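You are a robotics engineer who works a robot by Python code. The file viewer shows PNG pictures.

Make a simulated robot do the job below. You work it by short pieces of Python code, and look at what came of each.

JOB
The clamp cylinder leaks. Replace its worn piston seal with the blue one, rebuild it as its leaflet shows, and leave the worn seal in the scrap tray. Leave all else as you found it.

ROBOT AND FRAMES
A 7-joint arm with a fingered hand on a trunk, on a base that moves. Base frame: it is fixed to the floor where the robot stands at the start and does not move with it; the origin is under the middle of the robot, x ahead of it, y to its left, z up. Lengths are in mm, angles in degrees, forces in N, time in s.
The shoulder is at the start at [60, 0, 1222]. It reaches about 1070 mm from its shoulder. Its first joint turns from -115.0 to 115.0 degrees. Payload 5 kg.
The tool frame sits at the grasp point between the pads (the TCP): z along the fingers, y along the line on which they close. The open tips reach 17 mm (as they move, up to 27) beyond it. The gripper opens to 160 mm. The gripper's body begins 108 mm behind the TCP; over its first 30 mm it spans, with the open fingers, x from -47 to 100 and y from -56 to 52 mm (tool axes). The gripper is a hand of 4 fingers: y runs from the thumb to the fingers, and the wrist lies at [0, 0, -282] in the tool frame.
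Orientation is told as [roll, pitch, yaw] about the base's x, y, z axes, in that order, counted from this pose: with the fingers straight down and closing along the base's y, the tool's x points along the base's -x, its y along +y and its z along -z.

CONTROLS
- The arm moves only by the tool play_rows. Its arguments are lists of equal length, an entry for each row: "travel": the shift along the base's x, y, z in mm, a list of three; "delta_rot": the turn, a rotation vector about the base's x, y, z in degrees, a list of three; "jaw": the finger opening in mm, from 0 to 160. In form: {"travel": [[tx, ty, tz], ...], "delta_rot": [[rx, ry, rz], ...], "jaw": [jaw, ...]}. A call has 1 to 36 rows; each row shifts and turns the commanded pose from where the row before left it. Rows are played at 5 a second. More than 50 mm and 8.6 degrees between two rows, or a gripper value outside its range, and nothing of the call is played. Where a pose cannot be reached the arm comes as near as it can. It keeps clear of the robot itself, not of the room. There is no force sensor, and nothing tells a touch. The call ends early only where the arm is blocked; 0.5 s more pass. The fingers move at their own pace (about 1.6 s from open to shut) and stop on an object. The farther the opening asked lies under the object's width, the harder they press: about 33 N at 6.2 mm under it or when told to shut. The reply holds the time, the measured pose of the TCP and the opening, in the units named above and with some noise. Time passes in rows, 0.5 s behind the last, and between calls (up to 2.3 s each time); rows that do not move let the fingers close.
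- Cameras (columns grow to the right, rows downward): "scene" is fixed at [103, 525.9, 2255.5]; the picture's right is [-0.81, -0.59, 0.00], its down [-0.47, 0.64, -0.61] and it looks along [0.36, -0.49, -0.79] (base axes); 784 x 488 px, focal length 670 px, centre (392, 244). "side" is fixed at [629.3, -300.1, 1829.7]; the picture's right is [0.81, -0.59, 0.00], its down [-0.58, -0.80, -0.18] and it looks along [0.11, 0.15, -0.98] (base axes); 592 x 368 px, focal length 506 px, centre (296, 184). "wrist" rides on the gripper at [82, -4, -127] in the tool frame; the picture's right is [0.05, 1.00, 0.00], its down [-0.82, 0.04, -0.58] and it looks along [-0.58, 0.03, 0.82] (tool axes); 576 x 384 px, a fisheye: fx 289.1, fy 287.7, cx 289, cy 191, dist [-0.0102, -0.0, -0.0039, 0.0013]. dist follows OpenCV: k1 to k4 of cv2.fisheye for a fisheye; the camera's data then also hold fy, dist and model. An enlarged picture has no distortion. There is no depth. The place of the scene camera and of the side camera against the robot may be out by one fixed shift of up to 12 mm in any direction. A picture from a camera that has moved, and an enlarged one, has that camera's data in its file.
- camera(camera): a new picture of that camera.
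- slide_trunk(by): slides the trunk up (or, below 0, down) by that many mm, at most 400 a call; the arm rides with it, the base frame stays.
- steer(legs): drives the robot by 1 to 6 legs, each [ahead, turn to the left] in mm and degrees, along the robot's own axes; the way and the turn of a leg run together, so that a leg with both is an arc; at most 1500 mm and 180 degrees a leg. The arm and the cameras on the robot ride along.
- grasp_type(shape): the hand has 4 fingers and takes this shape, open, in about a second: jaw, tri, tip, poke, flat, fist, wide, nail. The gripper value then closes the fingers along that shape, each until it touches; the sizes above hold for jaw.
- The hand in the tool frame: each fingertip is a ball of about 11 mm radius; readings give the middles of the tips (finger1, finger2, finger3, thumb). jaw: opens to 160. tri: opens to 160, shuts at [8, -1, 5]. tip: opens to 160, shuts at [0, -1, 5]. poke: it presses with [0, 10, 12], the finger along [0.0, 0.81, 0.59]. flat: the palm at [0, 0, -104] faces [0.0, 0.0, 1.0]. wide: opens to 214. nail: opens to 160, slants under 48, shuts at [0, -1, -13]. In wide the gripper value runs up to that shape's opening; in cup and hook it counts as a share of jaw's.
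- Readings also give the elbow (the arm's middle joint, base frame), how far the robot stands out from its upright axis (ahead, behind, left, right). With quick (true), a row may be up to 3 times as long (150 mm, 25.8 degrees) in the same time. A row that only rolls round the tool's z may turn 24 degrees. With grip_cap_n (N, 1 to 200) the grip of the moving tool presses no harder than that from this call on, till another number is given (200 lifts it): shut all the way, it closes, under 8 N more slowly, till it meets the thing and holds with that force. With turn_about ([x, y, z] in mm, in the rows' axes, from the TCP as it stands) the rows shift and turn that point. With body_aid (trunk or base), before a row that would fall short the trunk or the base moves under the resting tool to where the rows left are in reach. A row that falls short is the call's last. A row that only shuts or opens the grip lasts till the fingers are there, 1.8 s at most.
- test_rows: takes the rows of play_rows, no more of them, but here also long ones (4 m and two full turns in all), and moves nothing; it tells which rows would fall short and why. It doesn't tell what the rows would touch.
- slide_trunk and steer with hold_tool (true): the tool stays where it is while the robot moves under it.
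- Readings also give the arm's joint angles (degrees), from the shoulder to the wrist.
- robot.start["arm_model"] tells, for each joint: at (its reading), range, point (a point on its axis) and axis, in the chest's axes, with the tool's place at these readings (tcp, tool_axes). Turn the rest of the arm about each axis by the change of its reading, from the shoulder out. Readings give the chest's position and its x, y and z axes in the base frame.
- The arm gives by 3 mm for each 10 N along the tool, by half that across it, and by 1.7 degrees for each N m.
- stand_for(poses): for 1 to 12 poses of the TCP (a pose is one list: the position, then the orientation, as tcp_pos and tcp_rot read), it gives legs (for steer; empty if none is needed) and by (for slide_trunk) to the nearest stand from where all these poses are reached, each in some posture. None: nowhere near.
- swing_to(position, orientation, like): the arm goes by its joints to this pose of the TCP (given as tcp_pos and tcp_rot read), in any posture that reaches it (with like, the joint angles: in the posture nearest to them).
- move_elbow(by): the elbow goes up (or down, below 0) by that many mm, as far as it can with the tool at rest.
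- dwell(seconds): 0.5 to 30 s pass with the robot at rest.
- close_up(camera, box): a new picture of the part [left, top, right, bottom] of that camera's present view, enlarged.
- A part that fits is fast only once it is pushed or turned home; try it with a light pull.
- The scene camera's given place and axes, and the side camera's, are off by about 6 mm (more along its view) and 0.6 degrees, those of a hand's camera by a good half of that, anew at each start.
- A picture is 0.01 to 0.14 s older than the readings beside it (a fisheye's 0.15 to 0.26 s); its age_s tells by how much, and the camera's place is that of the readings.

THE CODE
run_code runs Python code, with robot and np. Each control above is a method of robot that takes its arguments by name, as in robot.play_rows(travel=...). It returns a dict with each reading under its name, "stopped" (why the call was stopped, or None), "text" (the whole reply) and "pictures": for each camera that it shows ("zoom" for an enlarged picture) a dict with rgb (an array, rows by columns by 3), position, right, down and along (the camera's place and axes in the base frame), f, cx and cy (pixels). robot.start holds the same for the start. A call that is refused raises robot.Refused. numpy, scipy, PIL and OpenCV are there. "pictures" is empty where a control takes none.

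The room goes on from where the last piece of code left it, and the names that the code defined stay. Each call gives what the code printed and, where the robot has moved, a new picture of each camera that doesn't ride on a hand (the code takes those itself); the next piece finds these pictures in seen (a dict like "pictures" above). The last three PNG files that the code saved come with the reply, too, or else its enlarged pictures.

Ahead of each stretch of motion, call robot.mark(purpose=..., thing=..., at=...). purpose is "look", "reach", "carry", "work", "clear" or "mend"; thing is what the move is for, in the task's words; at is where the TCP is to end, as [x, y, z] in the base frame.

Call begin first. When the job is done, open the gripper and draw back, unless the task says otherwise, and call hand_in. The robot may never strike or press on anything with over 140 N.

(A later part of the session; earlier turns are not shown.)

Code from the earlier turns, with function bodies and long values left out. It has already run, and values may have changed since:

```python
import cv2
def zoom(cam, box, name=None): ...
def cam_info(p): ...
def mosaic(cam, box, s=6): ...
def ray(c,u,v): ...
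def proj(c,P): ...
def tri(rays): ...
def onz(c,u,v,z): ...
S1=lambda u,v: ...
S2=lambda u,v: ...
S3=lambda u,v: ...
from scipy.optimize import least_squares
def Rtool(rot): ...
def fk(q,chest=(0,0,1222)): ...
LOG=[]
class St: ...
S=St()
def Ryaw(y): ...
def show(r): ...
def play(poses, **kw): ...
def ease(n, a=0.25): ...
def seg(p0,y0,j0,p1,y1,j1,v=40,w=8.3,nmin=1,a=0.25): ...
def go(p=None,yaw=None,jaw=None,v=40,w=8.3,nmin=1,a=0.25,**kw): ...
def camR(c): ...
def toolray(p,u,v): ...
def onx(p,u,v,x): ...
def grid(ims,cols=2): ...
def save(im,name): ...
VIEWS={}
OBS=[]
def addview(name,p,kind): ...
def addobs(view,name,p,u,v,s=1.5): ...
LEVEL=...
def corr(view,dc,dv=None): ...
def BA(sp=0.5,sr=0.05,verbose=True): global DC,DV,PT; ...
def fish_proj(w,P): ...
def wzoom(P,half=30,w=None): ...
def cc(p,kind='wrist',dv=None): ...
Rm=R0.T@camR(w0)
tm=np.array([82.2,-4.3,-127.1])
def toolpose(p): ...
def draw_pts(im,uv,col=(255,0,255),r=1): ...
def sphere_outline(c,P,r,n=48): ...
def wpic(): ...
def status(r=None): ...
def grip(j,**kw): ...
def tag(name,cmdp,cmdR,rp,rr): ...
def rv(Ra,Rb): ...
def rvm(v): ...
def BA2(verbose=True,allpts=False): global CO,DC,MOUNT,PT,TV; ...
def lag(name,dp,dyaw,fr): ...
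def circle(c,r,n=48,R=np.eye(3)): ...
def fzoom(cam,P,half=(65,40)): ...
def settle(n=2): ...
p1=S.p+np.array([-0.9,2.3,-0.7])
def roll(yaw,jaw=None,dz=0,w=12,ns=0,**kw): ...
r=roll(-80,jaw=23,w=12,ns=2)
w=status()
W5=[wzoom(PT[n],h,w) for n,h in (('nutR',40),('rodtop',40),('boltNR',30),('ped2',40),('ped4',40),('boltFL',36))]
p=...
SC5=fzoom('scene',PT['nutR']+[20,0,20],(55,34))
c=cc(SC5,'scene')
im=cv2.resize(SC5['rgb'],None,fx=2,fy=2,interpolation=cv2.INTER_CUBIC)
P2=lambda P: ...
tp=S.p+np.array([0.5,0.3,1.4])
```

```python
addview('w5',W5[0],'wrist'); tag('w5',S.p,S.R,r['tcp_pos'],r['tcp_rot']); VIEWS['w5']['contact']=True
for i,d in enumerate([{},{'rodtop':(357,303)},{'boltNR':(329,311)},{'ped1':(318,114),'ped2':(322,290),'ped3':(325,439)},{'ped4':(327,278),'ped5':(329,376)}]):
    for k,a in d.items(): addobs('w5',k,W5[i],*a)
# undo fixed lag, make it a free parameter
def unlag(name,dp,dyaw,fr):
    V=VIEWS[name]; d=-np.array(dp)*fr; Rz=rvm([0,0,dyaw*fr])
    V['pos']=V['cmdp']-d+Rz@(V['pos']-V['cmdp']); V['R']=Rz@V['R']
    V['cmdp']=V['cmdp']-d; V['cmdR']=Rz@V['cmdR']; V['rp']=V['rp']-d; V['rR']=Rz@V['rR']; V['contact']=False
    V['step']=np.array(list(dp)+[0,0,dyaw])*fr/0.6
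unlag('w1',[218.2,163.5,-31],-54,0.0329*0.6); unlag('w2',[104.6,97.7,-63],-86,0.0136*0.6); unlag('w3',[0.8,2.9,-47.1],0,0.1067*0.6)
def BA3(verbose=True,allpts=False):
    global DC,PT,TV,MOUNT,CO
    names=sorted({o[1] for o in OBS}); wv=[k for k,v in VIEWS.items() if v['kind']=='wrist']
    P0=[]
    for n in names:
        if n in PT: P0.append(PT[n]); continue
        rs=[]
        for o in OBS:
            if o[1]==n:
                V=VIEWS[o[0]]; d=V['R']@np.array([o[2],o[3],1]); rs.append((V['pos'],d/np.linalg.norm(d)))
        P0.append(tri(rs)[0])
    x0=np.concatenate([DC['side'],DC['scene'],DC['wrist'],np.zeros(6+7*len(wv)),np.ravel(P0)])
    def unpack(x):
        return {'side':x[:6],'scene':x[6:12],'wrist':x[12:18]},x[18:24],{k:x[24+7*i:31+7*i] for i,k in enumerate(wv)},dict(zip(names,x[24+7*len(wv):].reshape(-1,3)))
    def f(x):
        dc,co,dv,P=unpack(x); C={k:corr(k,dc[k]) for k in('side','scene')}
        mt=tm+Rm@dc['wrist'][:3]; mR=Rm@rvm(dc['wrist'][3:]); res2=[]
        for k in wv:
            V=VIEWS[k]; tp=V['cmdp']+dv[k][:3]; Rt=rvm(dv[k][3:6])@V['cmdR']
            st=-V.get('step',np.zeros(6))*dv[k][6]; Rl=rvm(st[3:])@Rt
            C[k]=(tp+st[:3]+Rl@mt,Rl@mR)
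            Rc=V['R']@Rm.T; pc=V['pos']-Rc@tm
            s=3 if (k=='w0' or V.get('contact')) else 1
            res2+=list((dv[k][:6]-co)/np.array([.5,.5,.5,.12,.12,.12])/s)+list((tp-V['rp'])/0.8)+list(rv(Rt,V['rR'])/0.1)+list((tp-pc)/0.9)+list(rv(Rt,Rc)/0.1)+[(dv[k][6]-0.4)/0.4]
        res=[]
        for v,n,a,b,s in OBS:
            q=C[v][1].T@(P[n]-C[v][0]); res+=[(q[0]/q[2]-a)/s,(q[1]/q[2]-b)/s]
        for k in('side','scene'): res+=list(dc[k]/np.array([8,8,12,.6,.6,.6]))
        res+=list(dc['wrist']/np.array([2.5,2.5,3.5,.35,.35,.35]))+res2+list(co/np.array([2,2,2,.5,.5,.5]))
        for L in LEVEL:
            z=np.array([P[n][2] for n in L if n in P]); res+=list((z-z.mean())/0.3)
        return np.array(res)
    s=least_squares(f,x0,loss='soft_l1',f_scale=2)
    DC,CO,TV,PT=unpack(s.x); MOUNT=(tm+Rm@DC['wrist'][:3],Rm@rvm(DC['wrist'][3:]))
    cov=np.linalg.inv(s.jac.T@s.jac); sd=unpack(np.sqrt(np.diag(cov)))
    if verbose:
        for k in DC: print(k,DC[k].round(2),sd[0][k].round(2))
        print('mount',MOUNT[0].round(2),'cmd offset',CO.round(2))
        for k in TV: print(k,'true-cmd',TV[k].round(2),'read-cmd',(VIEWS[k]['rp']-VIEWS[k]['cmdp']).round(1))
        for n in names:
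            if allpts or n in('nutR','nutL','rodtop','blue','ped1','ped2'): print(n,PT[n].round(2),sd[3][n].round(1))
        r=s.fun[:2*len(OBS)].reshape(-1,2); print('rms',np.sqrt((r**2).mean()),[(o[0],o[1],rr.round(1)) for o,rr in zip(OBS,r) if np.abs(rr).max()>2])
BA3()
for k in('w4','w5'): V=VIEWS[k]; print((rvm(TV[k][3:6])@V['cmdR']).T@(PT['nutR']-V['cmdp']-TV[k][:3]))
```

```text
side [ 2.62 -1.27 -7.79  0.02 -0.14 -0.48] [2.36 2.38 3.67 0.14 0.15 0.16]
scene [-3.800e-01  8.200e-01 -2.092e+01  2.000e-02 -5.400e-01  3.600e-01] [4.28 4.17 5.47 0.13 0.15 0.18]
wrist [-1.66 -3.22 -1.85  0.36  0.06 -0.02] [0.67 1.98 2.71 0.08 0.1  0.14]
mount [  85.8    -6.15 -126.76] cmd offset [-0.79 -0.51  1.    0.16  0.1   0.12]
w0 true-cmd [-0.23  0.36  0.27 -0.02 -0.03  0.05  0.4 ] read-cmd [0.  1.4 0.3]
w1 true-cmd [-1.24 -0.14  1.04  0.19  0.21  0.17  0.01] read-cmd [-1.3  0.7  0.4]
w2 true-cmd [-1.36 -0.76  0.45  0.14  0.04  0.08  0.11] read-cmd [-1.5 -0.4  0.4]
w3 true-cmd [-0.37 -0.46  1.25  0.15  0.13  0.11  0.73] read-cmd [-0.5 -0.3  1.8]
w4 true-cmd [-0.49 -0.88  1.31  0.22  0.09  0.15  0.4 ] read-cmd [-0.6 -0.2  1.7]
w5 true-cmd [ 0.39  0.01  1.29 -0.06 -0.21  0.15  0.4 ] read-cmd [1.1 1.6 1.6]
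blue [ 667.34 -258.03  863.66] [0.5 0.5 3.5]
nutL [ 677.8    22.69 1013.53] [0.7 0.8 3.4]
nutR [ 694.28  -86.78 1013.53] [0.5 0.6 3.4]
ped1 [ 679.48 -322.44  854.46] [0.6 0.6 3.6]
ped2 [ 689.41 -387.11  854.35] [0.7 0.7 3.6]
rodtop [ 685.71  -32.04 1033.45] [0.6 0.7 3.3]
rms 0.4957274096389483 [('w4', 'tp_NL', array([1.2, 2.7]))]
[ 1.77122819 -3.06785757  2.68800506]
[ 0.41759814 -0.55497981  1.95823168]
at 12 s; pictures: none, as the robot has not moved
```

```python
c=cc(SC5,'scene'); im=cv2.resize(SC5['rgb'],None,fx=2,fy=2,interpolation=cv2.INTER_CUBIC)
P2=lambda P:proj(c,P)*2+0.5
draw_pts(im,P2(circle(PT['nutR'],15.)),r=1.5); draw_pts(im,P2(PT['rodtop']),r=2)
tp=S.p+TV['w5'][:3]
for k,rad in ((0,11),(1,11),(3,13)):
    P=tp+S.R@np.array(r['fingertips'][k]); draw_pts(im,P2(sphere_outline(c,P,rad)),(0,255,0),1.5); draw_pts(im,P2(P),(0,255,0),2)
draw_pts(im,P2(tp+S.R@MOUNT[0]),(255,255,0),3)
save(im[400:900,200:1400],'a2.png')
def wc(p,tp,Rt):
    R=Rt@MOUNT[1]; return dict(position=tp+Rt@MOUNT[0],right=R[:,0],down=R[:,1],along=R[:,2],f=p['f'],cx=p['cx'],cy=p['cy'])
# nut top in this view
c=wc(W5[0],tp,rvm(TV['w5'][3:6])@S.R); o,d=ray(c,345,306)
t=np.linalg.lstsq(d[:2,None],PT['nutR'][:2]-o[:2],rcond=None)[0][0]; print('nut top now',o+t*d, PT['nutR'])
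BA3(allpts=True)
```

```text
nut top now [ 694.16063722  -86.81336513 1013.86329091] [ 694.28152529  -86.7829955  1013.53320904]
side [ 2.62 -1.27 -7.79  0.02 -0.14 -0.48] [2.36 2.38 3.67 0.14 0.15 0.16]
scene [-3.800e-01  8.200e-01 -2.092e+01  2.000e-02 -5.400e-01  3.600e-01] [4.28 4.17 5.47 0.13 0.15 0.18]
wrist [-1.66 -3.22 -1.85  0.36  0.06 -0.02] [0.67 1.98 2.71 0.08 0.1  0.14]
mount [  85.8    -6.15 -126.76] cmd offset [-0.79 -0.51  1.    0.16  0.1   0.12]
w0 true-cmd [-0.23  0.36  0.27 -0.02 -0.03  0.05  0.4 ] read-cmd [0.  1.4 0.3]
w1 true-cmd [-1.24 -0.14  1.04  0.19  0.21  0.17  0.01] read-cmd [-1.3  0.7  0.4]
w2 true-cmd [-1.36 -0.76  0.45  0.14  0.04  0.08  0.11] read-cmd [-1.5 -0.4  0.4]
w3 true-cmd [-0.37 -0.46  1.25  0.15  0.13  0.11  0.73] read-cmd [-0.5 -0.3  1.8]
w4 true-cmd [-0.49 -0.88  1.31  0.22  0.09  0.15  0.4 ] read-cmd [-0.6 -0.2  1.7]
w5 true-cmd [ 0.39  0.01  1.29 -0.06 -0.21  0.15  0.4 ] read-cmd [1.1 1.6 1.6]
black [ 669.92   72.96 1020.29] [0.9 0.9 3.4]
blue [ 667.34 -258.03  863.66] [0.5 0.5 3.5]
bluecap [ 701.98 -136.22  918.49] [0.4 0.5 3.5]
boltFL [723.08  91.16 860.08] [1.1 1.1 3.5]
boltFR [ 758.21 -137.67  860.01] [0.5 0.6 3.5]
boltNL [613.48  74.24 860.1 ] [1.  1.1 3.5]
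boltNR [ 648.49 -154.4   860.04] [0.5 0.5 3.5]
bp_FR [ 731.66 -146.74  889.93] [0.5 0.5 3.5]
bp_NR [ 676.63 -155.12  889.82] [0.4 0.5 3.5]
gask_NR [ 668.74 -103.43  891.33] [0.6 0.6 3.5]
nutL [ 677.8    22.69 1013.53] [0.7 0.8 3.4]
nutR [ 694.28  -86.78 1013.53] [0.5 0.6 3.4]
ped1 [ 679.48 -322.44  854.46] [0.6 0.6 3.6]
ped2 [ 689.41 -387.11  854.35] [0.7 0.7 3.6]
ped3 [ 699.14 -451.22  854.28] [0.8 0.8 3.5]
ped4 [ 709.09 -516.05  854.22] [1.  0.9 3.6]
ped5 [ 719.07 -580.64  854.23] [1.2 1.1 3.6]
rodtop [ 685.71  -32.04 1033.45] [0.6 0.7 3.3]
stripF [ 689.24 -224.85  847.82] [0.5 0.5 3.6]
stripN [ 640.53 -232.32  847.66] [0.5 0.5 3.5]
tp_FL [695.27  91.36 992.18] [0.9 1.  3.4]
tp_FR [724.08 -97.35 992.37] [0.5 0.6 3.4]
tp_NL [640.1   83.11 992.23] [0.9 1.  3.4]
tp_NR [ 669.04 -105.77  992.43] [0.5 0.5 3.4]
rms 0.49572739122380094 [('w4', 'tp_NL', array([1.2, 2.7]))]
at 12 s; pictures: a2.png
```

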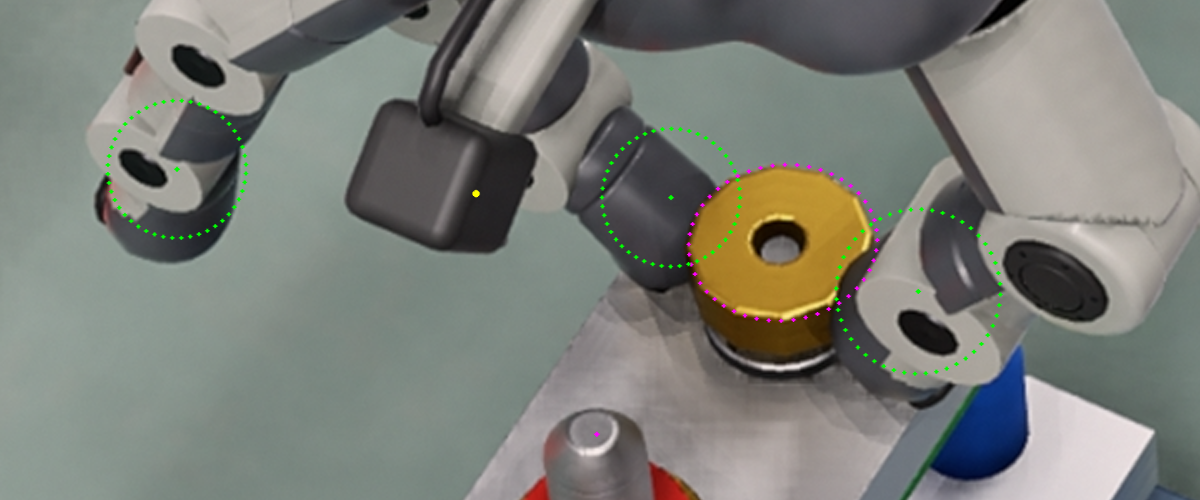

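```python
DIST=[('nutL','nutR',110),('boltNL','boltNR',230),('boltFL','boltFR',230),('boltNR','boltFR',110),('ped1','ped5',260)]
import re,inspect
def BA4(verbose=True,allpts=False,mz=(-132,1.0)):
    global DC,PT,TV,MOUNT,CO
    names=sorted({o[1] for o in OBS}); wv=[k for k,v in VIEWS.items() if v['kind']=='wrist']
    P0=[]
    for n in names:
        if n in PT: P0.append(PT[n]); continue
        rs=[]
        for o in OBS:
            if o[1]==n:
                V=VIEWS[o[0]]; d=V['R']@np.array([o[2],o[3],1]); rs.append((V['pos'],d/np.linalg.norm(d)))
        P0.append(tri(rs)[0])
    x0=np.concatenate([DC['side'],DC['scene'],DC['wrist'],np.zeros(6+7*len(wv)),np.ravel(P0)])
    def unpack(x):
        return {'side':x[:6],'scene':x[6:12],'wrist':x[12:18]},x[18:24],{k:x[24+7*i:31+7*i] for i,k in enumerate(wv)},dict(zip(names,x[24+7*len(wv):].reshape(-1,3)))
    def f(x):
        dc,co,dv,P=unpack(x); C={k:corr(k,dc[k]) for k in('side','scene')}
        mt=tm+Rm@dc['wrist'][:3]; mR=Rm@rvm(dc['wrist'][3:]); res2=[(mt[2]-mz[0])/mz[1]]
        for k in wv:
            V=VIEWS[k]; tp=V['cmdp']+dv[k][:3]; Rt=rvm(dv[k][3:6])@V['cmdR']
            st=-V.get('step',np.zeros(6))*dv[k][6]; Rl=rvm(st[3:])@Rt
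            C[k]=(tp+st[:3]+Rl@mt,Rl@mR)
            Rc=V['R']@Rm.T; pc=V['pos']-Rc@tm
            s=3 if (k=='w0' or V.get('contact')) else 1
            res2+=list((dv[k][:6]-co)/np.array([.5,.5,.5,.12,.12,.12])/s)+list((tp-V['rp'])/0.8)+list(rv(Rt,V['rR'])/0.1)+list((tp-pc)/0.9)+list(rv(Rt,Rc)/0.1)+[(dv[k][6]-0.4)/0.4]
        res=[]
        for v,n,a,b,s in OBS:
            q=C[v][1].T@(P[n]-C[v][0]); res+=[(q[0]/q[2]-a)/s,(q[1]/q[2]-b)/s]
        for k in('side','scene'): res+=list(dc[k]/np.array([8,8,15,.6,.6,.6]))
        res+=list(dc['wrist']/np.array([3,3,6,.35,.35,.35]))+res2+list(co/np.array([2,2,2,.5,.5,.5]))
        for L in LEVEL:
            z=np.array([P[n][2] for n in L if n in P]); res+=list((z-z.mean())/0.3)
        for a,b,L in DIST: res.append((np.linalg.norm(P[a]-P[b])-L)/0.4)
        return np.array(res)
    s=least_squares(f,x0,loss='soft_l1',f_scale=2)
    DC,CO,TV,PT=unpack(s.x); MOUNT=(tm+Rm@DC['wrist'][:3],Rm@rvm(DC['wrist'][3:]))
    cov=np.linalg.inv(s.jac.T@s.jac); sd=unpack(np.sqrt(np.diag(cov)))
    if verbose:
        for k in DC: print(k,DC[k].round(2),sd[0][k].round(2))
        print('mount',MOUNT[0].round(2),'cmd offset',CO.round(2))
        for k in TV: print(k,'true-cmd',TV[k].round(2),'read-cmd',(VIEWS[k]['rp']-VIEWS[k]['cmdp']).round(1))
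        for n in names:
            if allpts or n in('nutR','nutL','rodtop','blue','ped1','ped2'): print(n,PT[n].round(2),sd[3][n].round(1))
        r=s.fun[:2*len(OBS)].reshape(-1,2); print('rms',np.sqrt((r**2).mean()),[(o[0],o[1],rr.round(1)) for o,rr in zip(OBS,r) if np.abs(rr).max()>2])
np.set_printoptions(suppress=True)
BA4()
robot.mark(purpose='work',thing='right nut of the clamp cylinder',at=[694,-87,1015])
r=roll(-26,jaw=23,w=12,dz=0.7,ns=1); w=status(); turned={'R':114,'L':0}
W6=[wzoom(PT[n],h,w) for n,h in (('nutR',40),('rodtop',40),('nutL',36),('black',36),('boltNR',36),('blue',36))]
for p in W6:
    c=cc(p); print({n:proj(c,P).round(0).tolist() for n,P in PT.items() if (0<proj(c,P)).all() and (proj(c,P)<576).all()})
save(grid(W6,3),'a1.png'); save(fzoom('scene',PT['nutR']+[0,30,10]),'a2.png')
```

```text
side [ 1.64 -3.08 -9.86 -0.04 -0.08 -0.48] [2.23 2.17 1.44 0.13 0.14 0.16]
scene [ -1.59  -0.98 -17.43   0.08  -0.5    0.37] [4.11 3.77 2.83 0.13 0.14 0.18]
wrist [-1.49  0.2  -5.56  0.32  0.07 -0.02] [0.68 0.74 0.89 0.08 0.1  0.14]
mount [  85.16   -5.94 -131.76] cmd offset [-0.81 -0.5   1.    0.16  0.11  0.13]
w0 true-cmd [ 0.1   0.48  0.12 -0.01 -0.04  0.06  0.4 ] read-cmd [0.  1.4 0.3]
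w1 true-cmd [-1.37  0.03  0.89  0.19  0.23  0.17 -0.  ] read-cmd [-1.3  0.7  0.4]
w2 true-cmd [-1.33 -0.76  0.45  0.14  0.04  0.08  0.11] read-cmd [-1.5 -0.4  0.4]
w3 true-cmd [-0.36 -0.49  1.26  0.14  0.13  0.11  0.77] read-cmd [-0.5 -0.3  1.8]
w4 true-cmd [-0.49 -0.93  1.53  0.21  0.09  0.15  0.4 ] read-cmd [-0.6 -0.2  1.7]
w5 true-cmd [ 0.11 -0.23  1.34 -0.06 -0.21  0.14  0.4 ] read-cmd [1.1 1.6 1.6]
blue [ 667.4  -257.84  870.22] [0.5 0.5 1.3]
nutL [ 677.82   21.69 1019.45] [0.8 0.6 1.1]
nutR [ 694.2   -87.23 1019.45] [0.5 0.5 1.1]
ped1 [ 679.51 -322.06  861.02] [0.5 0.6 1.4]
ped2 [ 689.38 -386.4   860.94] [0.7 0.6 1.3]
rodtop [ 685.68  -32.73 1039.25] [0.6 0.5 1.1]
rms 0.501793171047488 [('w4', 'tp_NL', array([1.2, 2.7]))]
t 13.5 pos [693.6, -86.6, 1014.8] rot [-0.2, 0.0, -25.7] gap 30.1 stopped None
  cmd [ 694.5  -87.1 1014.9] -26 tips [[29.8, 94.2, 3.3], [0.2, 20.8, 3.9], [-30.1, 94.0, 3.8], [-0.5, -24.5, 1.6]] q [30.7, 47.9, 36.4, 80.9, -50.3, 72.0, -72.8] chest [0.5, 0.3, 1222.3]
  cam-derived tcp [ 694.1  -88.  1017.2] rot [ -0.1   -0.14 -25.68] minus cmd [-0.4 -0.9  2.3]
{'boltFR': [156.0, 187.0], 'bp_FR': [9.0, 165.0], 'nutR': [310.0, 306.0], 'tp_FR': [323.0, 463.0]}
{'rodtop': [253.0, 328.0]}
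{'boltFL': [98.0, 272.0], 'nutL': [207.0, 354.0]}
{'black': [318.0, 492.0], 'boltFL': [87.0, 555.0], 'boltNL': [53.0, 383.0], 'tp_FL': [273.0, 540.0], 'tp_NL': [290.0, 371.0]}
{'boltNR': [337.0, 342.0], 'bp_NR': [387.0, 575.0]}
{'blue': [348.0, 327.0], 'ped1': [160.0, 469.0], 'stripN': [400.0, 119.0]}
at 13 s; pictures: scene, side, a1.png, a2.png
```

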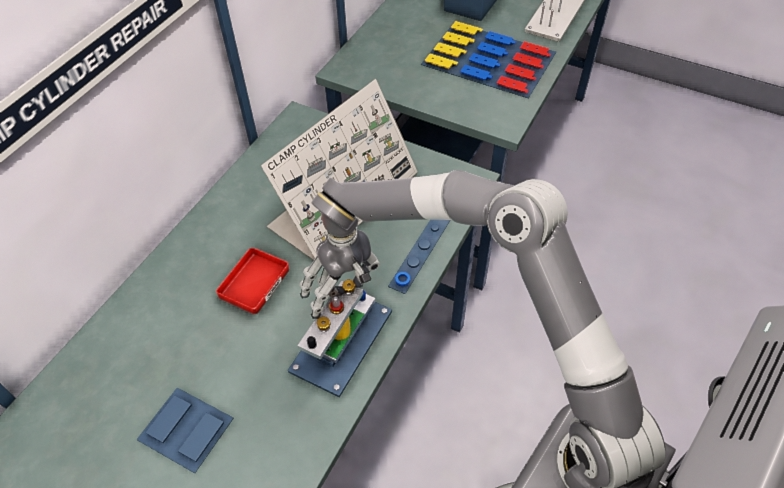

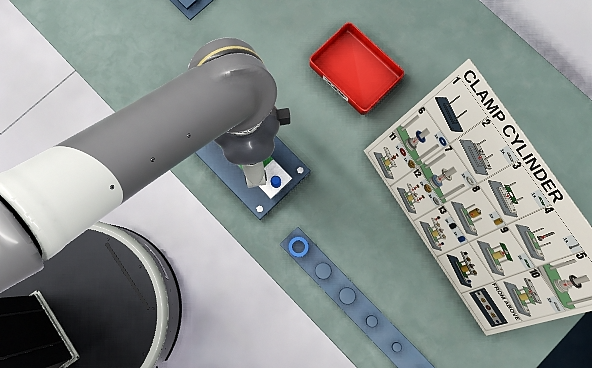

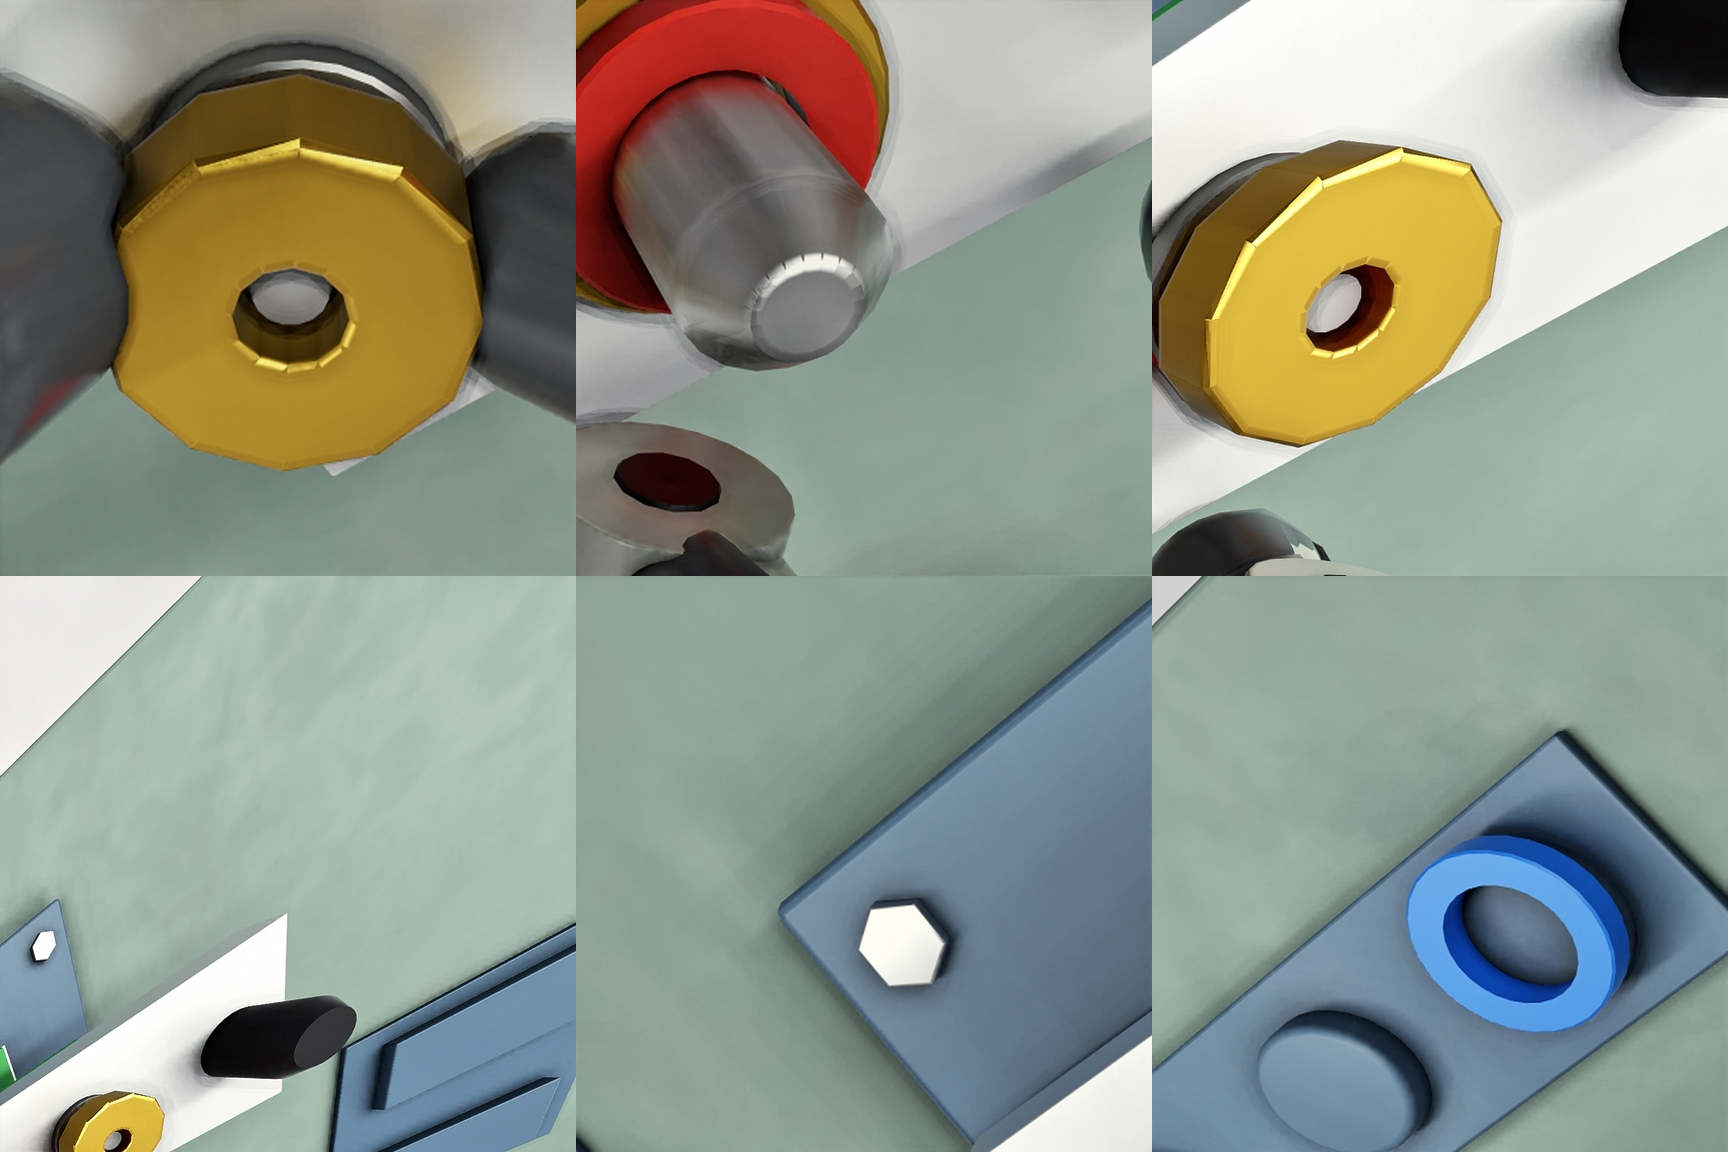

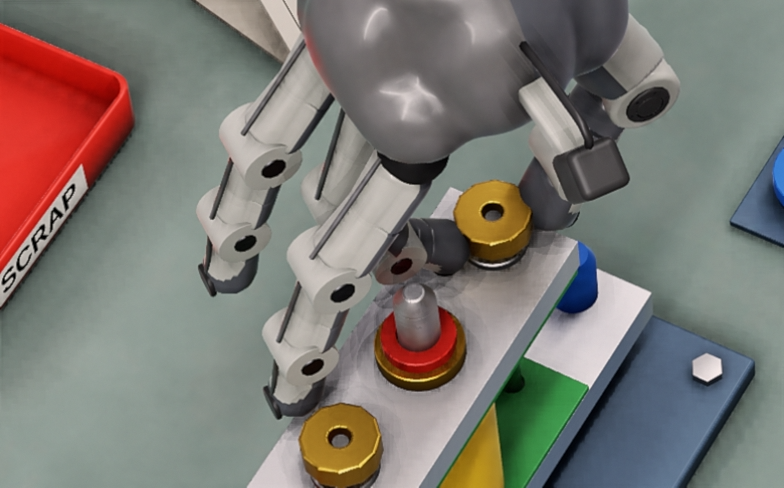

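```python
addview('w6',W6[0],'wrist'); tag('w6',S.p,S.R,r['tcp_pos'],r['tcp_rot']); VIEWS['w6']['contact']=True
for i,d in enumerate([{'tp_FR':(333,476)},{'rodtop':(232,310)},{'nutL':(200,308)},{'black':(325,460),'tp_FL':(282,517),'tp_NL':(287,337),'boltNL':(44,370)},{'boltNR':(326,369)},{'blue':(358,366),'stripN':(408,160)}]):
    for k,a in d.items(): addobs('w6',k,W6[i],*a)
BA4()
def vpose(k): V=VIEWS[k]; return V['cmdp']+TV[k][:3], rvm(TV[k][3:6])@V['cmdR']
def on_axis(c,u,v,xy):
    o,d=ray(c,u,v); t=np.linalg.lstsq(d[:2,None],np.array(xy[:2])-o[:2],rcond=None)[0][0]; return o+t*d
print(on_axis(wc(W5[0],*vpose('w5')),345,306,PT['nutR'])-PT['nutR'], on_axis(wc(W6[0],*vpose('w6')),293,317,PT['nutR'])-PT['nutR'])
```

```text
side [ 2.35 -2.37 -9.5  -0.02 -0.13 -0.58] [2.07 2.1  1.42 0.13 0.13 0.13]
scene [  1.24  -2.71 -17.36   0.02  -0.59   0.29] [3.83 3.63 2.79 0.12 0.13 0.16]
wrist [-1.28  1.02 -4.92  0.44  0.03 -0.02] [0.48 0.68 0.86 0.07 0.08 0.11]
mount [  84.14   -5.68 -131.71] cmd offset [-0.79 -0.47  1.    0.16  0.1   0.13]
w0 true-cmd [ 0.07  0.47  0.31 -0.02 -0.06  0.08  0.4 ] read-cmd [0.  1.4 0.3]
w1 true-cmd [-1.32  0.17  0.91  0.17  0.21  0.18  0.06] read-cmd [-1.3  0.7  0.4]
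w2 true-cmd [-1.23 -0.74  0.42  0.15  0.06  0.09  0.18] read-cmd [-1.5 -0.4  0.4]
w3 true-cmd [-0.37 -0.51  1.25  0.16  0.13  0.15  0.77] read-cmd [-0.5 -0.3  1.8]
w4 true-cmd [-0.5  -0.94  1.54  0.23  0.08  0.19  0.4 ] read-cmd [-0.6 -0.2  1.7]
w5 true-cmd [-0.43 -0.2   1.43 -0.08 -0.23  0.23  0.4 ] read-cmd [1.1 1.6 1.6]
w6 true-cmd [-0.45 -0.24  0.51 -0.1   0.07 -2.08  0.4 ] read-cmd [-0.9  0.5 -0.1]
blue [ 667.02 -258.11  870.39] [0.5 0.4 1.2]
nutL [ 677.1    21.19 1019.22] [0.5 0.4 1.1]
nutR [ 693.81  -87.72 1019.48] [0.4 0.4 1.1]
ped1 [ 679.47 -322.33  860.62] [0.5 0.5 1.3]
ped2 [ 689.44 -386.67  860.51] [0.6 0.6 1.3]
rodtop [ 685.32  -33.4  1039.45] [0.4 0.4 1.1]
rms 0.6334045702525032 [('w4', 'tp_NL', array([1.2, 3.1])), ('w6', 'tp_FR', array([-4. , -0.9]))]
[-0.02334304 -0.00588476  0.41148771] [0.00420569 0.00914168 0.35480267]
at 13 s; pictures: none, as the robot has not moved
```

```python
VIEWS['w6']['step']=np.array([0,0,0.06,0,0,4.7])
BA4()
def vpose(k):
    V=VIEWS[k]; st=-V.get('step',np.zeros(6))*TV[k][6]; return V['cmdp']+TV[k][:3]+st[:3], rvm(st[3:])@rvm(TV[k][3:6])@V['cmdR']
print(on_axis(wc(W5[0],*vpose('w5')),345,306,PT['nutR'])-PT['nutR'], on_axis(wc(W6[0],*vpose('w6')),293,317,PT['nutR'])-PT['nutR'])
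def rollrows(p0,p1,y0,y1,jaw,w):
    n=int(np.ceil(abs(y1-y0)/w/0.8)); return [(np.array(p0)+(np.array(p1)-p0)*s,Ryaw(y0+(y1-y0)*s),jaw) for s in ease(n,0.2)]
try:
    print(robot.test_rows(travel=[[0,0,0.3]]*3,delta_rot=[[0,0,-22]]*3,jaw=[43]*3)['text'])
except Exception as e: print(e)
```

```text
side [ 1.84 -3.35 -9.47 -0.07 -0.11 -0.54] [2.07 2.08 1.42 0.12 0.13 0.13]
scene [ -0.48  -2.09 -17.17   0.05  -0.53   0.31] [3.8  3.61 2.78 0.12 0.13 0.16]
wrist [-1.47  0.58 -5.25  0.35  0.07 -0.09] [0.48 0.67 0.85 0.07 0.08 0.11]
mount [  84.67   -5.89 -131.73] cmd offset [-0.82 -0.49  1.03  0.15  0.11  0.13]
w0 true-cmd [ 0.01  0.37  0.14 -0.01 -0.04  0.04  0.4 ] read-cmd [0.  1.4 0.3]
w1 true-cmd [-1.47  0.08  1.01  0.2   0.25  0.17  0.  ] read-cmd [-1.3  0.7  0.4]
w2 true-cmd [-1.28 -0.77  0.42  0.13  0.05  0.09  0.12] read-cmd [-1.5 -0.4  0.4]
w3 true-cmd [-0.37 -0.5   1.27  0.14  0.13  0.12  0.77] read-cmd [-0.5 -0.3  1.8]
w4 true-cmd [-0.5  -0.94  1.54  0.22  0.09  0.16  0.4 ] read-cmd [-0.6 -0.2  1.7]
w5 true-cmd [-0.21 -0.2   1.39 -0.06 -0.2   0.14  0.4 ] read-cmd [1.1 1.6 1.6]
w6 true-cmd [-0.3  -0.07  0.64 -0.14 -0.03  0.3   0.59] read-cmd [-0.9  0.5 -0.1]
blue [ 666.72 -257.98  870.88] [0.5 0.4 1.2]
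nutL [ 677.31   21.4  1019.43] [0.5 0.4 1.1]
nutR [ 693.95  -87.47 1019.54] [0.4 0.4 1.1]
ped1 [ 679.4  -322.16  861.11] [0.5 0.5 1.3]
ped2 [ 689.34 -386.49  861.02] [0.6 0.6 1.3]
rodtop [ 685.43  -33.09 1039.45] [0.4 0.4 1.1]
rms 0.5700786652492873 [('w4', 'tp_NL', array([1.4, 2.8]))]
[-0.07975986 -0.02001745  0.34839304] [-0.05784463 -0.12398862  0.08307404]
every row is in reach
fingertips at the last pose, as now bent (base frame): [[789.0, -60.0, 1012.0], [714.0, -88.0, 1012.0], [787.0, -120.0, 1012.0], [670.0, -86.0, 1014.0]]
at 13 s; pictures: scene, side
```

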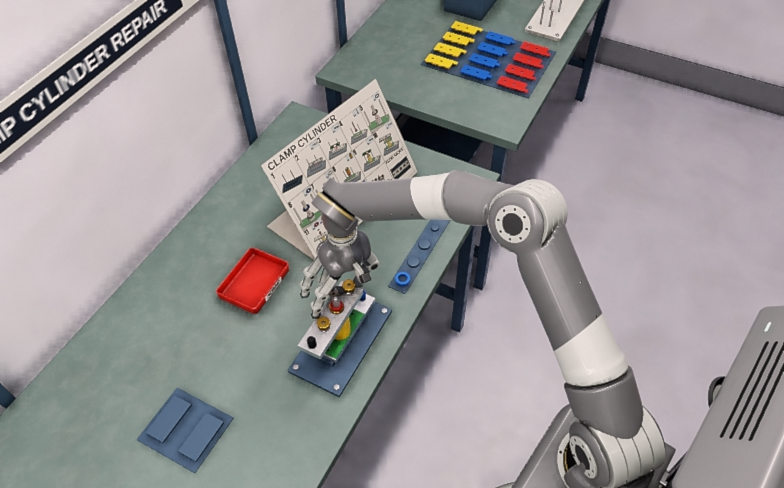

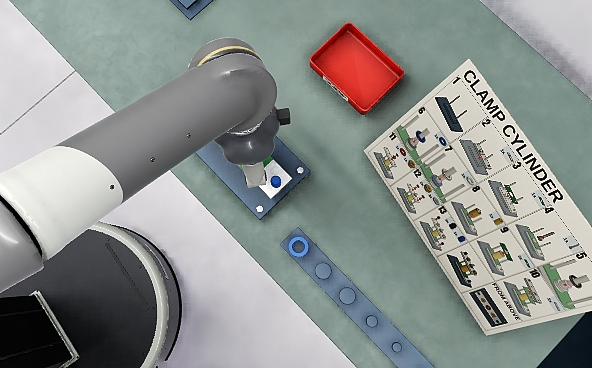

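```python
def stroke(p,yfrom,yto,jopen=42,jshut=23,w=18,up=0.0,**kw):
    p=np.array(p,float)
    rows=[(S.p,S.R,jopen)]
    if np.linalg.norm(p-S.p)>0.05: rows.append((p,S.R,jopen))
    rows+=rollrows(p,p,S.yaw,yfrom,jopen,23)
    rows.append((p,Ryaw(yfrom),jshut))
    rows+=rollrows(p,p,yfrom,yto,jshut,w)
    if up: rows.append((p+[0,0,up],Ryaw(yto),jshut))
    r=play(rows,**kw); S.yaw=yto; show(r); return r
robot.mark(purpose='work',thing='right nut of the clamp cylinder',at=[694,-87,1018])
r=stroke([694.5,-87.1,1016.8],-140,-26); turned['R']+=114
r=robot.dwell(seconds=0.5); w=status()
p=wzoom(PT['nutR'],40,w); save(grid([p,fzoom('scene',PT['nutR']+[0,20,-5],(40,25))],2),'a1.png'); print(p['f'],p['cx'],p['cy'])
```

```text
t 19.6 pos [694.3, -92.1, 1033.5] rot [0.7, -0.8, -26.8] gap 28.8 stopped None
  cmd [ 694.5  -87.1 1016.8] -26 tips [[29.4, 121.2, -11.6], [-0.3, 21.0, 2.5], [-30.1, 122.2, -11.7], [0.3, -24.3, 4.5]] q [31.1, 46.2, 35.8, 80.8, -48.4, 71.9, -73.5] chest [-2.8, -0.1, 1221.7]
  cam-derived tcp [ 694.4  -93.7 1035.7] rot [  0.76  -0.91 -26.79] minus cmd [-0.1 -6.6 18.9]
2009.1 222.5 519.2
at 20 s; pictures: scene, side, a1.png
```

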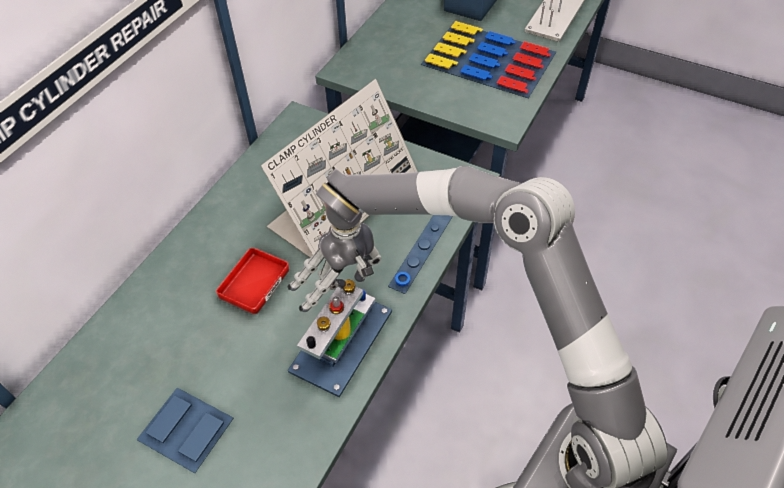

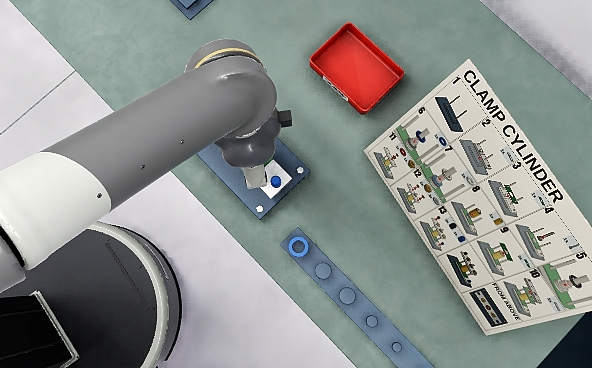

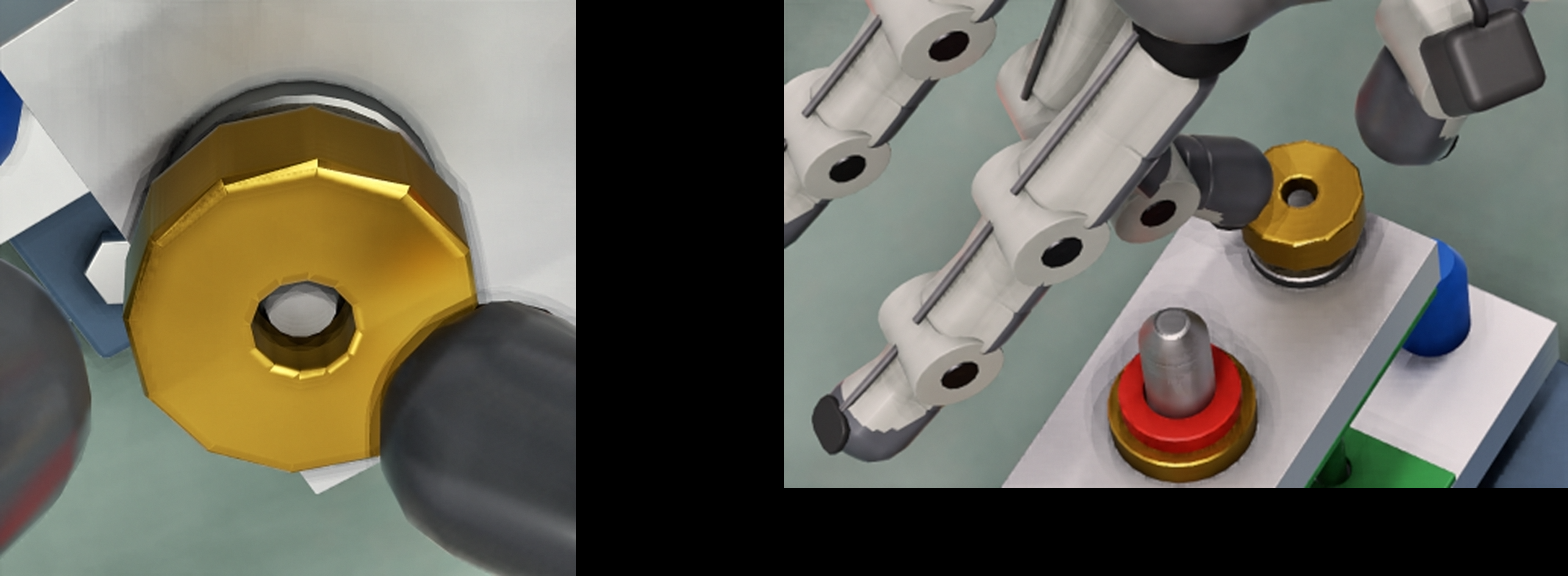

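```python
print(LOG[-1]['text']); print(r['text']); print(LOG[-2]['text'])
save(fzoom('scene',PT['nutR']+[0,20,20],(65,40)),'a1.png'); save(w,'a2.png'); save(fzoom('side',PT['nutR']+[0,0,0],(50,31)),'a3.png')
```

```text
time_s: 19.6
tcp_pos: [694.3, -92.1, 1033.5]
tcp_rot: [0.7, -0.8, -26.8]
finger_gap: 28.8
shape: tip
fingertips: [[29.4, 121.2, -11.6], [-0.3, 21.0, 2.5], [-30.1, 122.2, -11.7], [0.3, -24.3, 4.5]]
joint angles: [31.1, 46.2, 35.8, 80.8, -48.4, 71.9, -73.5]
elbow: [329.1, -139.0, 1465.1]
joints allow a turn about the tool's z of: [350.0, -100.0]
trunk travel left (down, up): [-831.0, 159.0]
robot x, y, heading: [0.9, -2.4, -0.2]
stands out: [792.0, 302.0, 345.0, 345.0]
chest position: [-2.8, -0.1, 1221.7]
chest axes: [[1.0, -0.0003, 0.0027], [0.0003, 1.0, 0.001], [-0.0027, -0.001, 1.0]]
time_s: 20.1
tcp_pos: [694.3, -92.1, 1033.6]
tcp_rot: [0.7, -0.7, -26.9]
finger_gap: 28.4
shape: tip
fingertips: [[29.9, 119.7, -10.9], [-0.3, 21.0, 2.5], [-30.1, 122.2, -11.7], [0.3, -24.3, 4.5]]
joint angles: [31.1, 46.2, 35.8, 80.8, -48.4, 72.0, -73.5]
elbow: [329.1, -139.0, 1465.1]
trunk travel left (down, up): [-831.0, 159.0]
robot x, y, heading: [0.8, -2.4, -0.2]
stands out: [792.0, 302.0, 345.0, 345.0]
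chest position: [-2.7, -0.0, 1221.6]
chest axes: [[1.0, 0.0001, 0.0026], [-0.0001, 1.0, 0.0009], [-0.0026, -0.0009, 1.0]]
time_s: 13.5
tcp_pos: [693.6, -86.6, 1014.8]
tcp_rot: [-0.2, 0.0, -25.7]
finger_gap: 30.1
shape: tip
fingertips: [[29.8, 94.2, 3.3], [0.2, 20.8, 3.9], [-30.1, 94.0, 3.8], [-0.5, -24.5, 1.6]]
joint angles: [30.7, 47.9, 36.4, 80.9, -50.3, 72.0, -72.8]
elbow: [337.3, -138.8, 1458.1]
joints allow a turn about the tool's z of: [350.0, -100.0]
trunk travel left (down, up): [-831.0, 159.0]
robot x, y, heading: [0.8, -2.4, -0.2]
stands out: [778.0, 302.0, 345.0, 345.0]
chest position: [0.5, 0.3, 1222.3]
chest axes: [[1.0, 0.0001, 0.0004], [-0.0001, 1.0, -0.0002], [-0.0004, 0.0002, 1.0]]
at 20 s; pictures: a1.png, a2.png, a3.png
```

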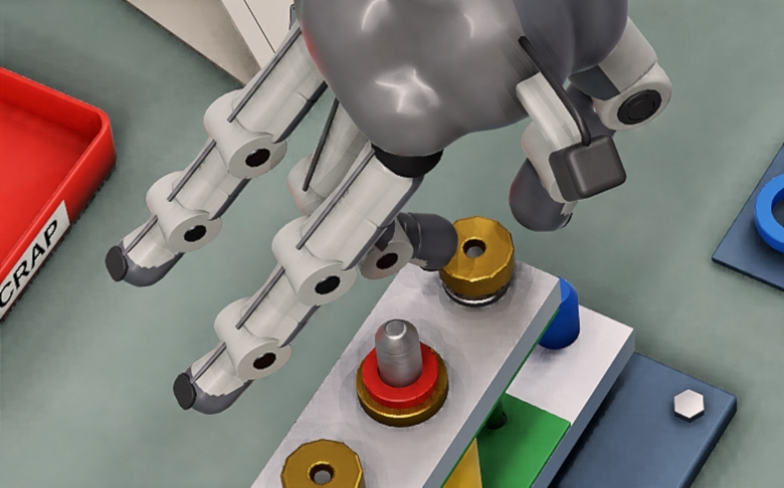

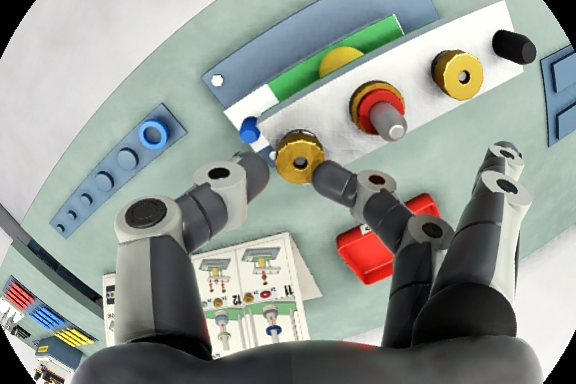

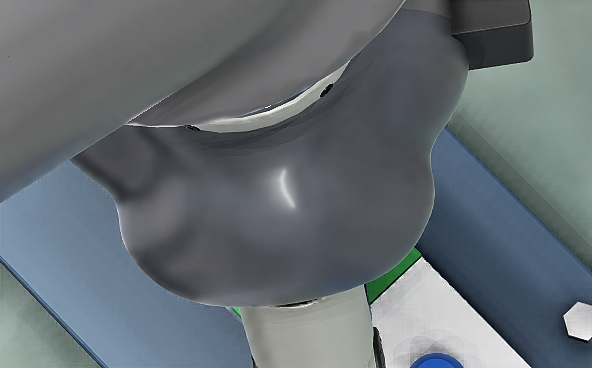

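```python
robot.mark(purpose='mend',thing='right nut of the clamp cylinder',at=[694,-87,1016])
p0=S.p.copy()
rows=[(p0+[0,-1,8],S.R,23),(p0+[0,-2,16],S.R,23),(p0+[0,-1,23],S.R,23),(p0+[0,0,27],S.R,30),(p0+[0,0,27],S.R,43)]
r=play(rows); show(r)
r=roll(-138,jaw=43,w=12); w=status()
save(grid([wzoom(PT['nutR'],70,w),fzoom('scene',PT['nutR']+[0,20,10],(65,40))]),'a1.png')
```

```text
t 21.6 pos [695.3, -86.8, 1044.3] rot [0.0, -0.1, -26.3] gap 42.4 stopped None
  cmd [ 694.5  -87.1 1043.8] -26 tips [[30.6, 123.0, -12.7], [0.1, 32.1, 7.0], [-29.8, 123.9, -14.7], [-0.8, -33.3, 4.3]] q [30.9, 45.9, 36.9, 79.7, -49.8, 75.2, -74.6] chest [-0.2, -0.6, 1222.8]
t 24.5 pos [694.1, -88.6, 1042.9] rot [-0.1, -0.1, -137.9] gap 42.4 stopped None
  cmd [ 694.5  -87.1 1043.8] -138 tips [[30.6, 123.0, -12.7], [0.1, 32.1, 7.0], [-29.2, 125.1, -14.7], [-0.8, -33.3, 4.3]] q [18.5, 41.6, 16.4, 79.8, -32.1, 71.2, 28.3] chest [-0.2, -0.5, 1222.6]
  cam-derived tcp [ 694.6  -87.6 1044.7] rot [  -0.13   -0.2  -137.86] minus cmd [ 0.1 -0.5  0.9]
at 24 s; pictures: scene, side, a1.png
```

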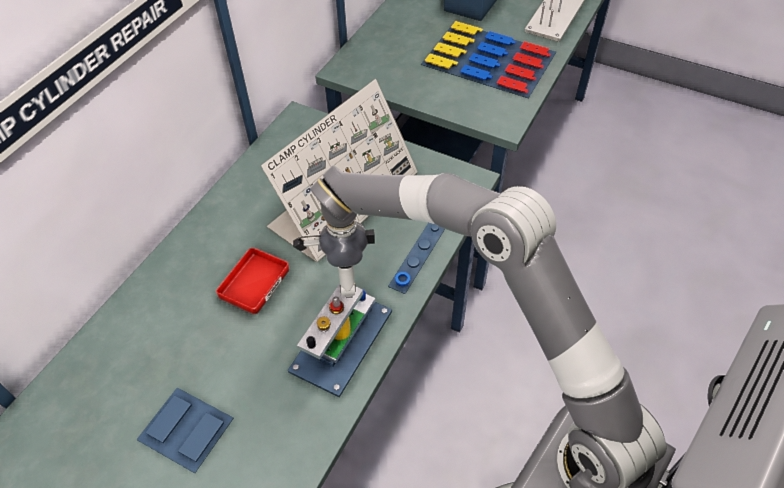

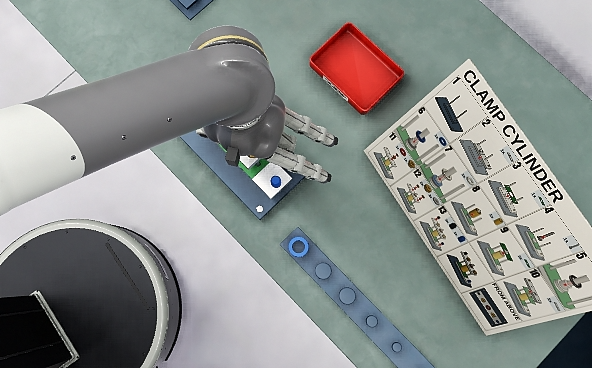

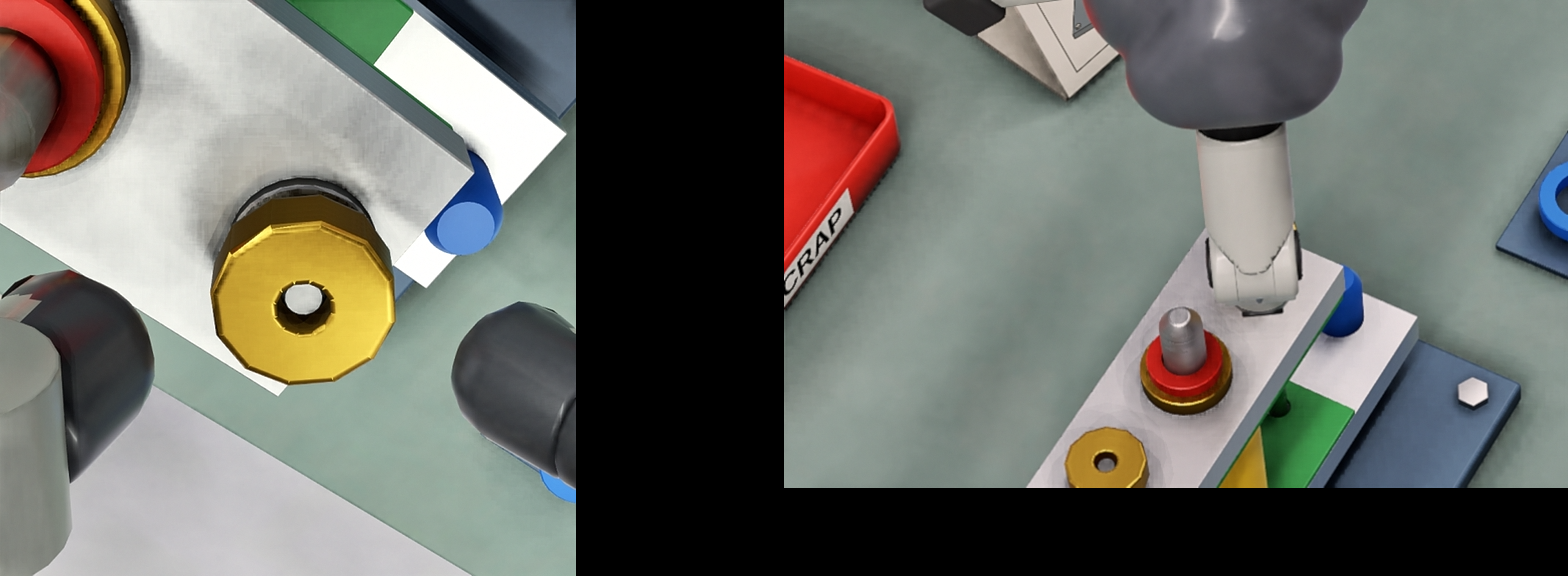

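```python
robot.mark(purpose='reach',thing='right nut of the clamp cylinder',at=[694,-87,1016])
p1=np.array([694.5,-87.1,1015.0])
rows=seg(S.p,S.yaw,43,p1,S.yaw,43,v=10)+[(p1,S.R,43),(p1,S.R,22)]
r=play(rows); show(r); w=status()
save(grid([wzoom(PT['nutR'],50,w),fzoom('scene',PT['nutR']+[0,20,10],(65,40))]),'a1.png')
```

```text
t 26.7 pos [694.8, -87.5, 1014.7] rot [-0.2, -0.1, -137.9] gap 29.9 stopped None
  cmd [ 694.5  -87.1 1015. ] -138 tips [[29.9, 107.9, -2.6], [0.6, 21.2, 4.4], [-30.7, 108.0, -1.7], [0.3, -24.8, 1.8]] q [18.3, 43.7, 16.0, 80.7, -31.4, 67.7, 29.8] chest [-0.1, -0.6, 1222.6]
  cam-derived tcp [ 693.   -88.1 1016.6] rot [  -0.26   -0.19 -137.82] minus cmd [-1.5 -1.   1.6]
at 27 s; pictures: scene, side, a1.png
```

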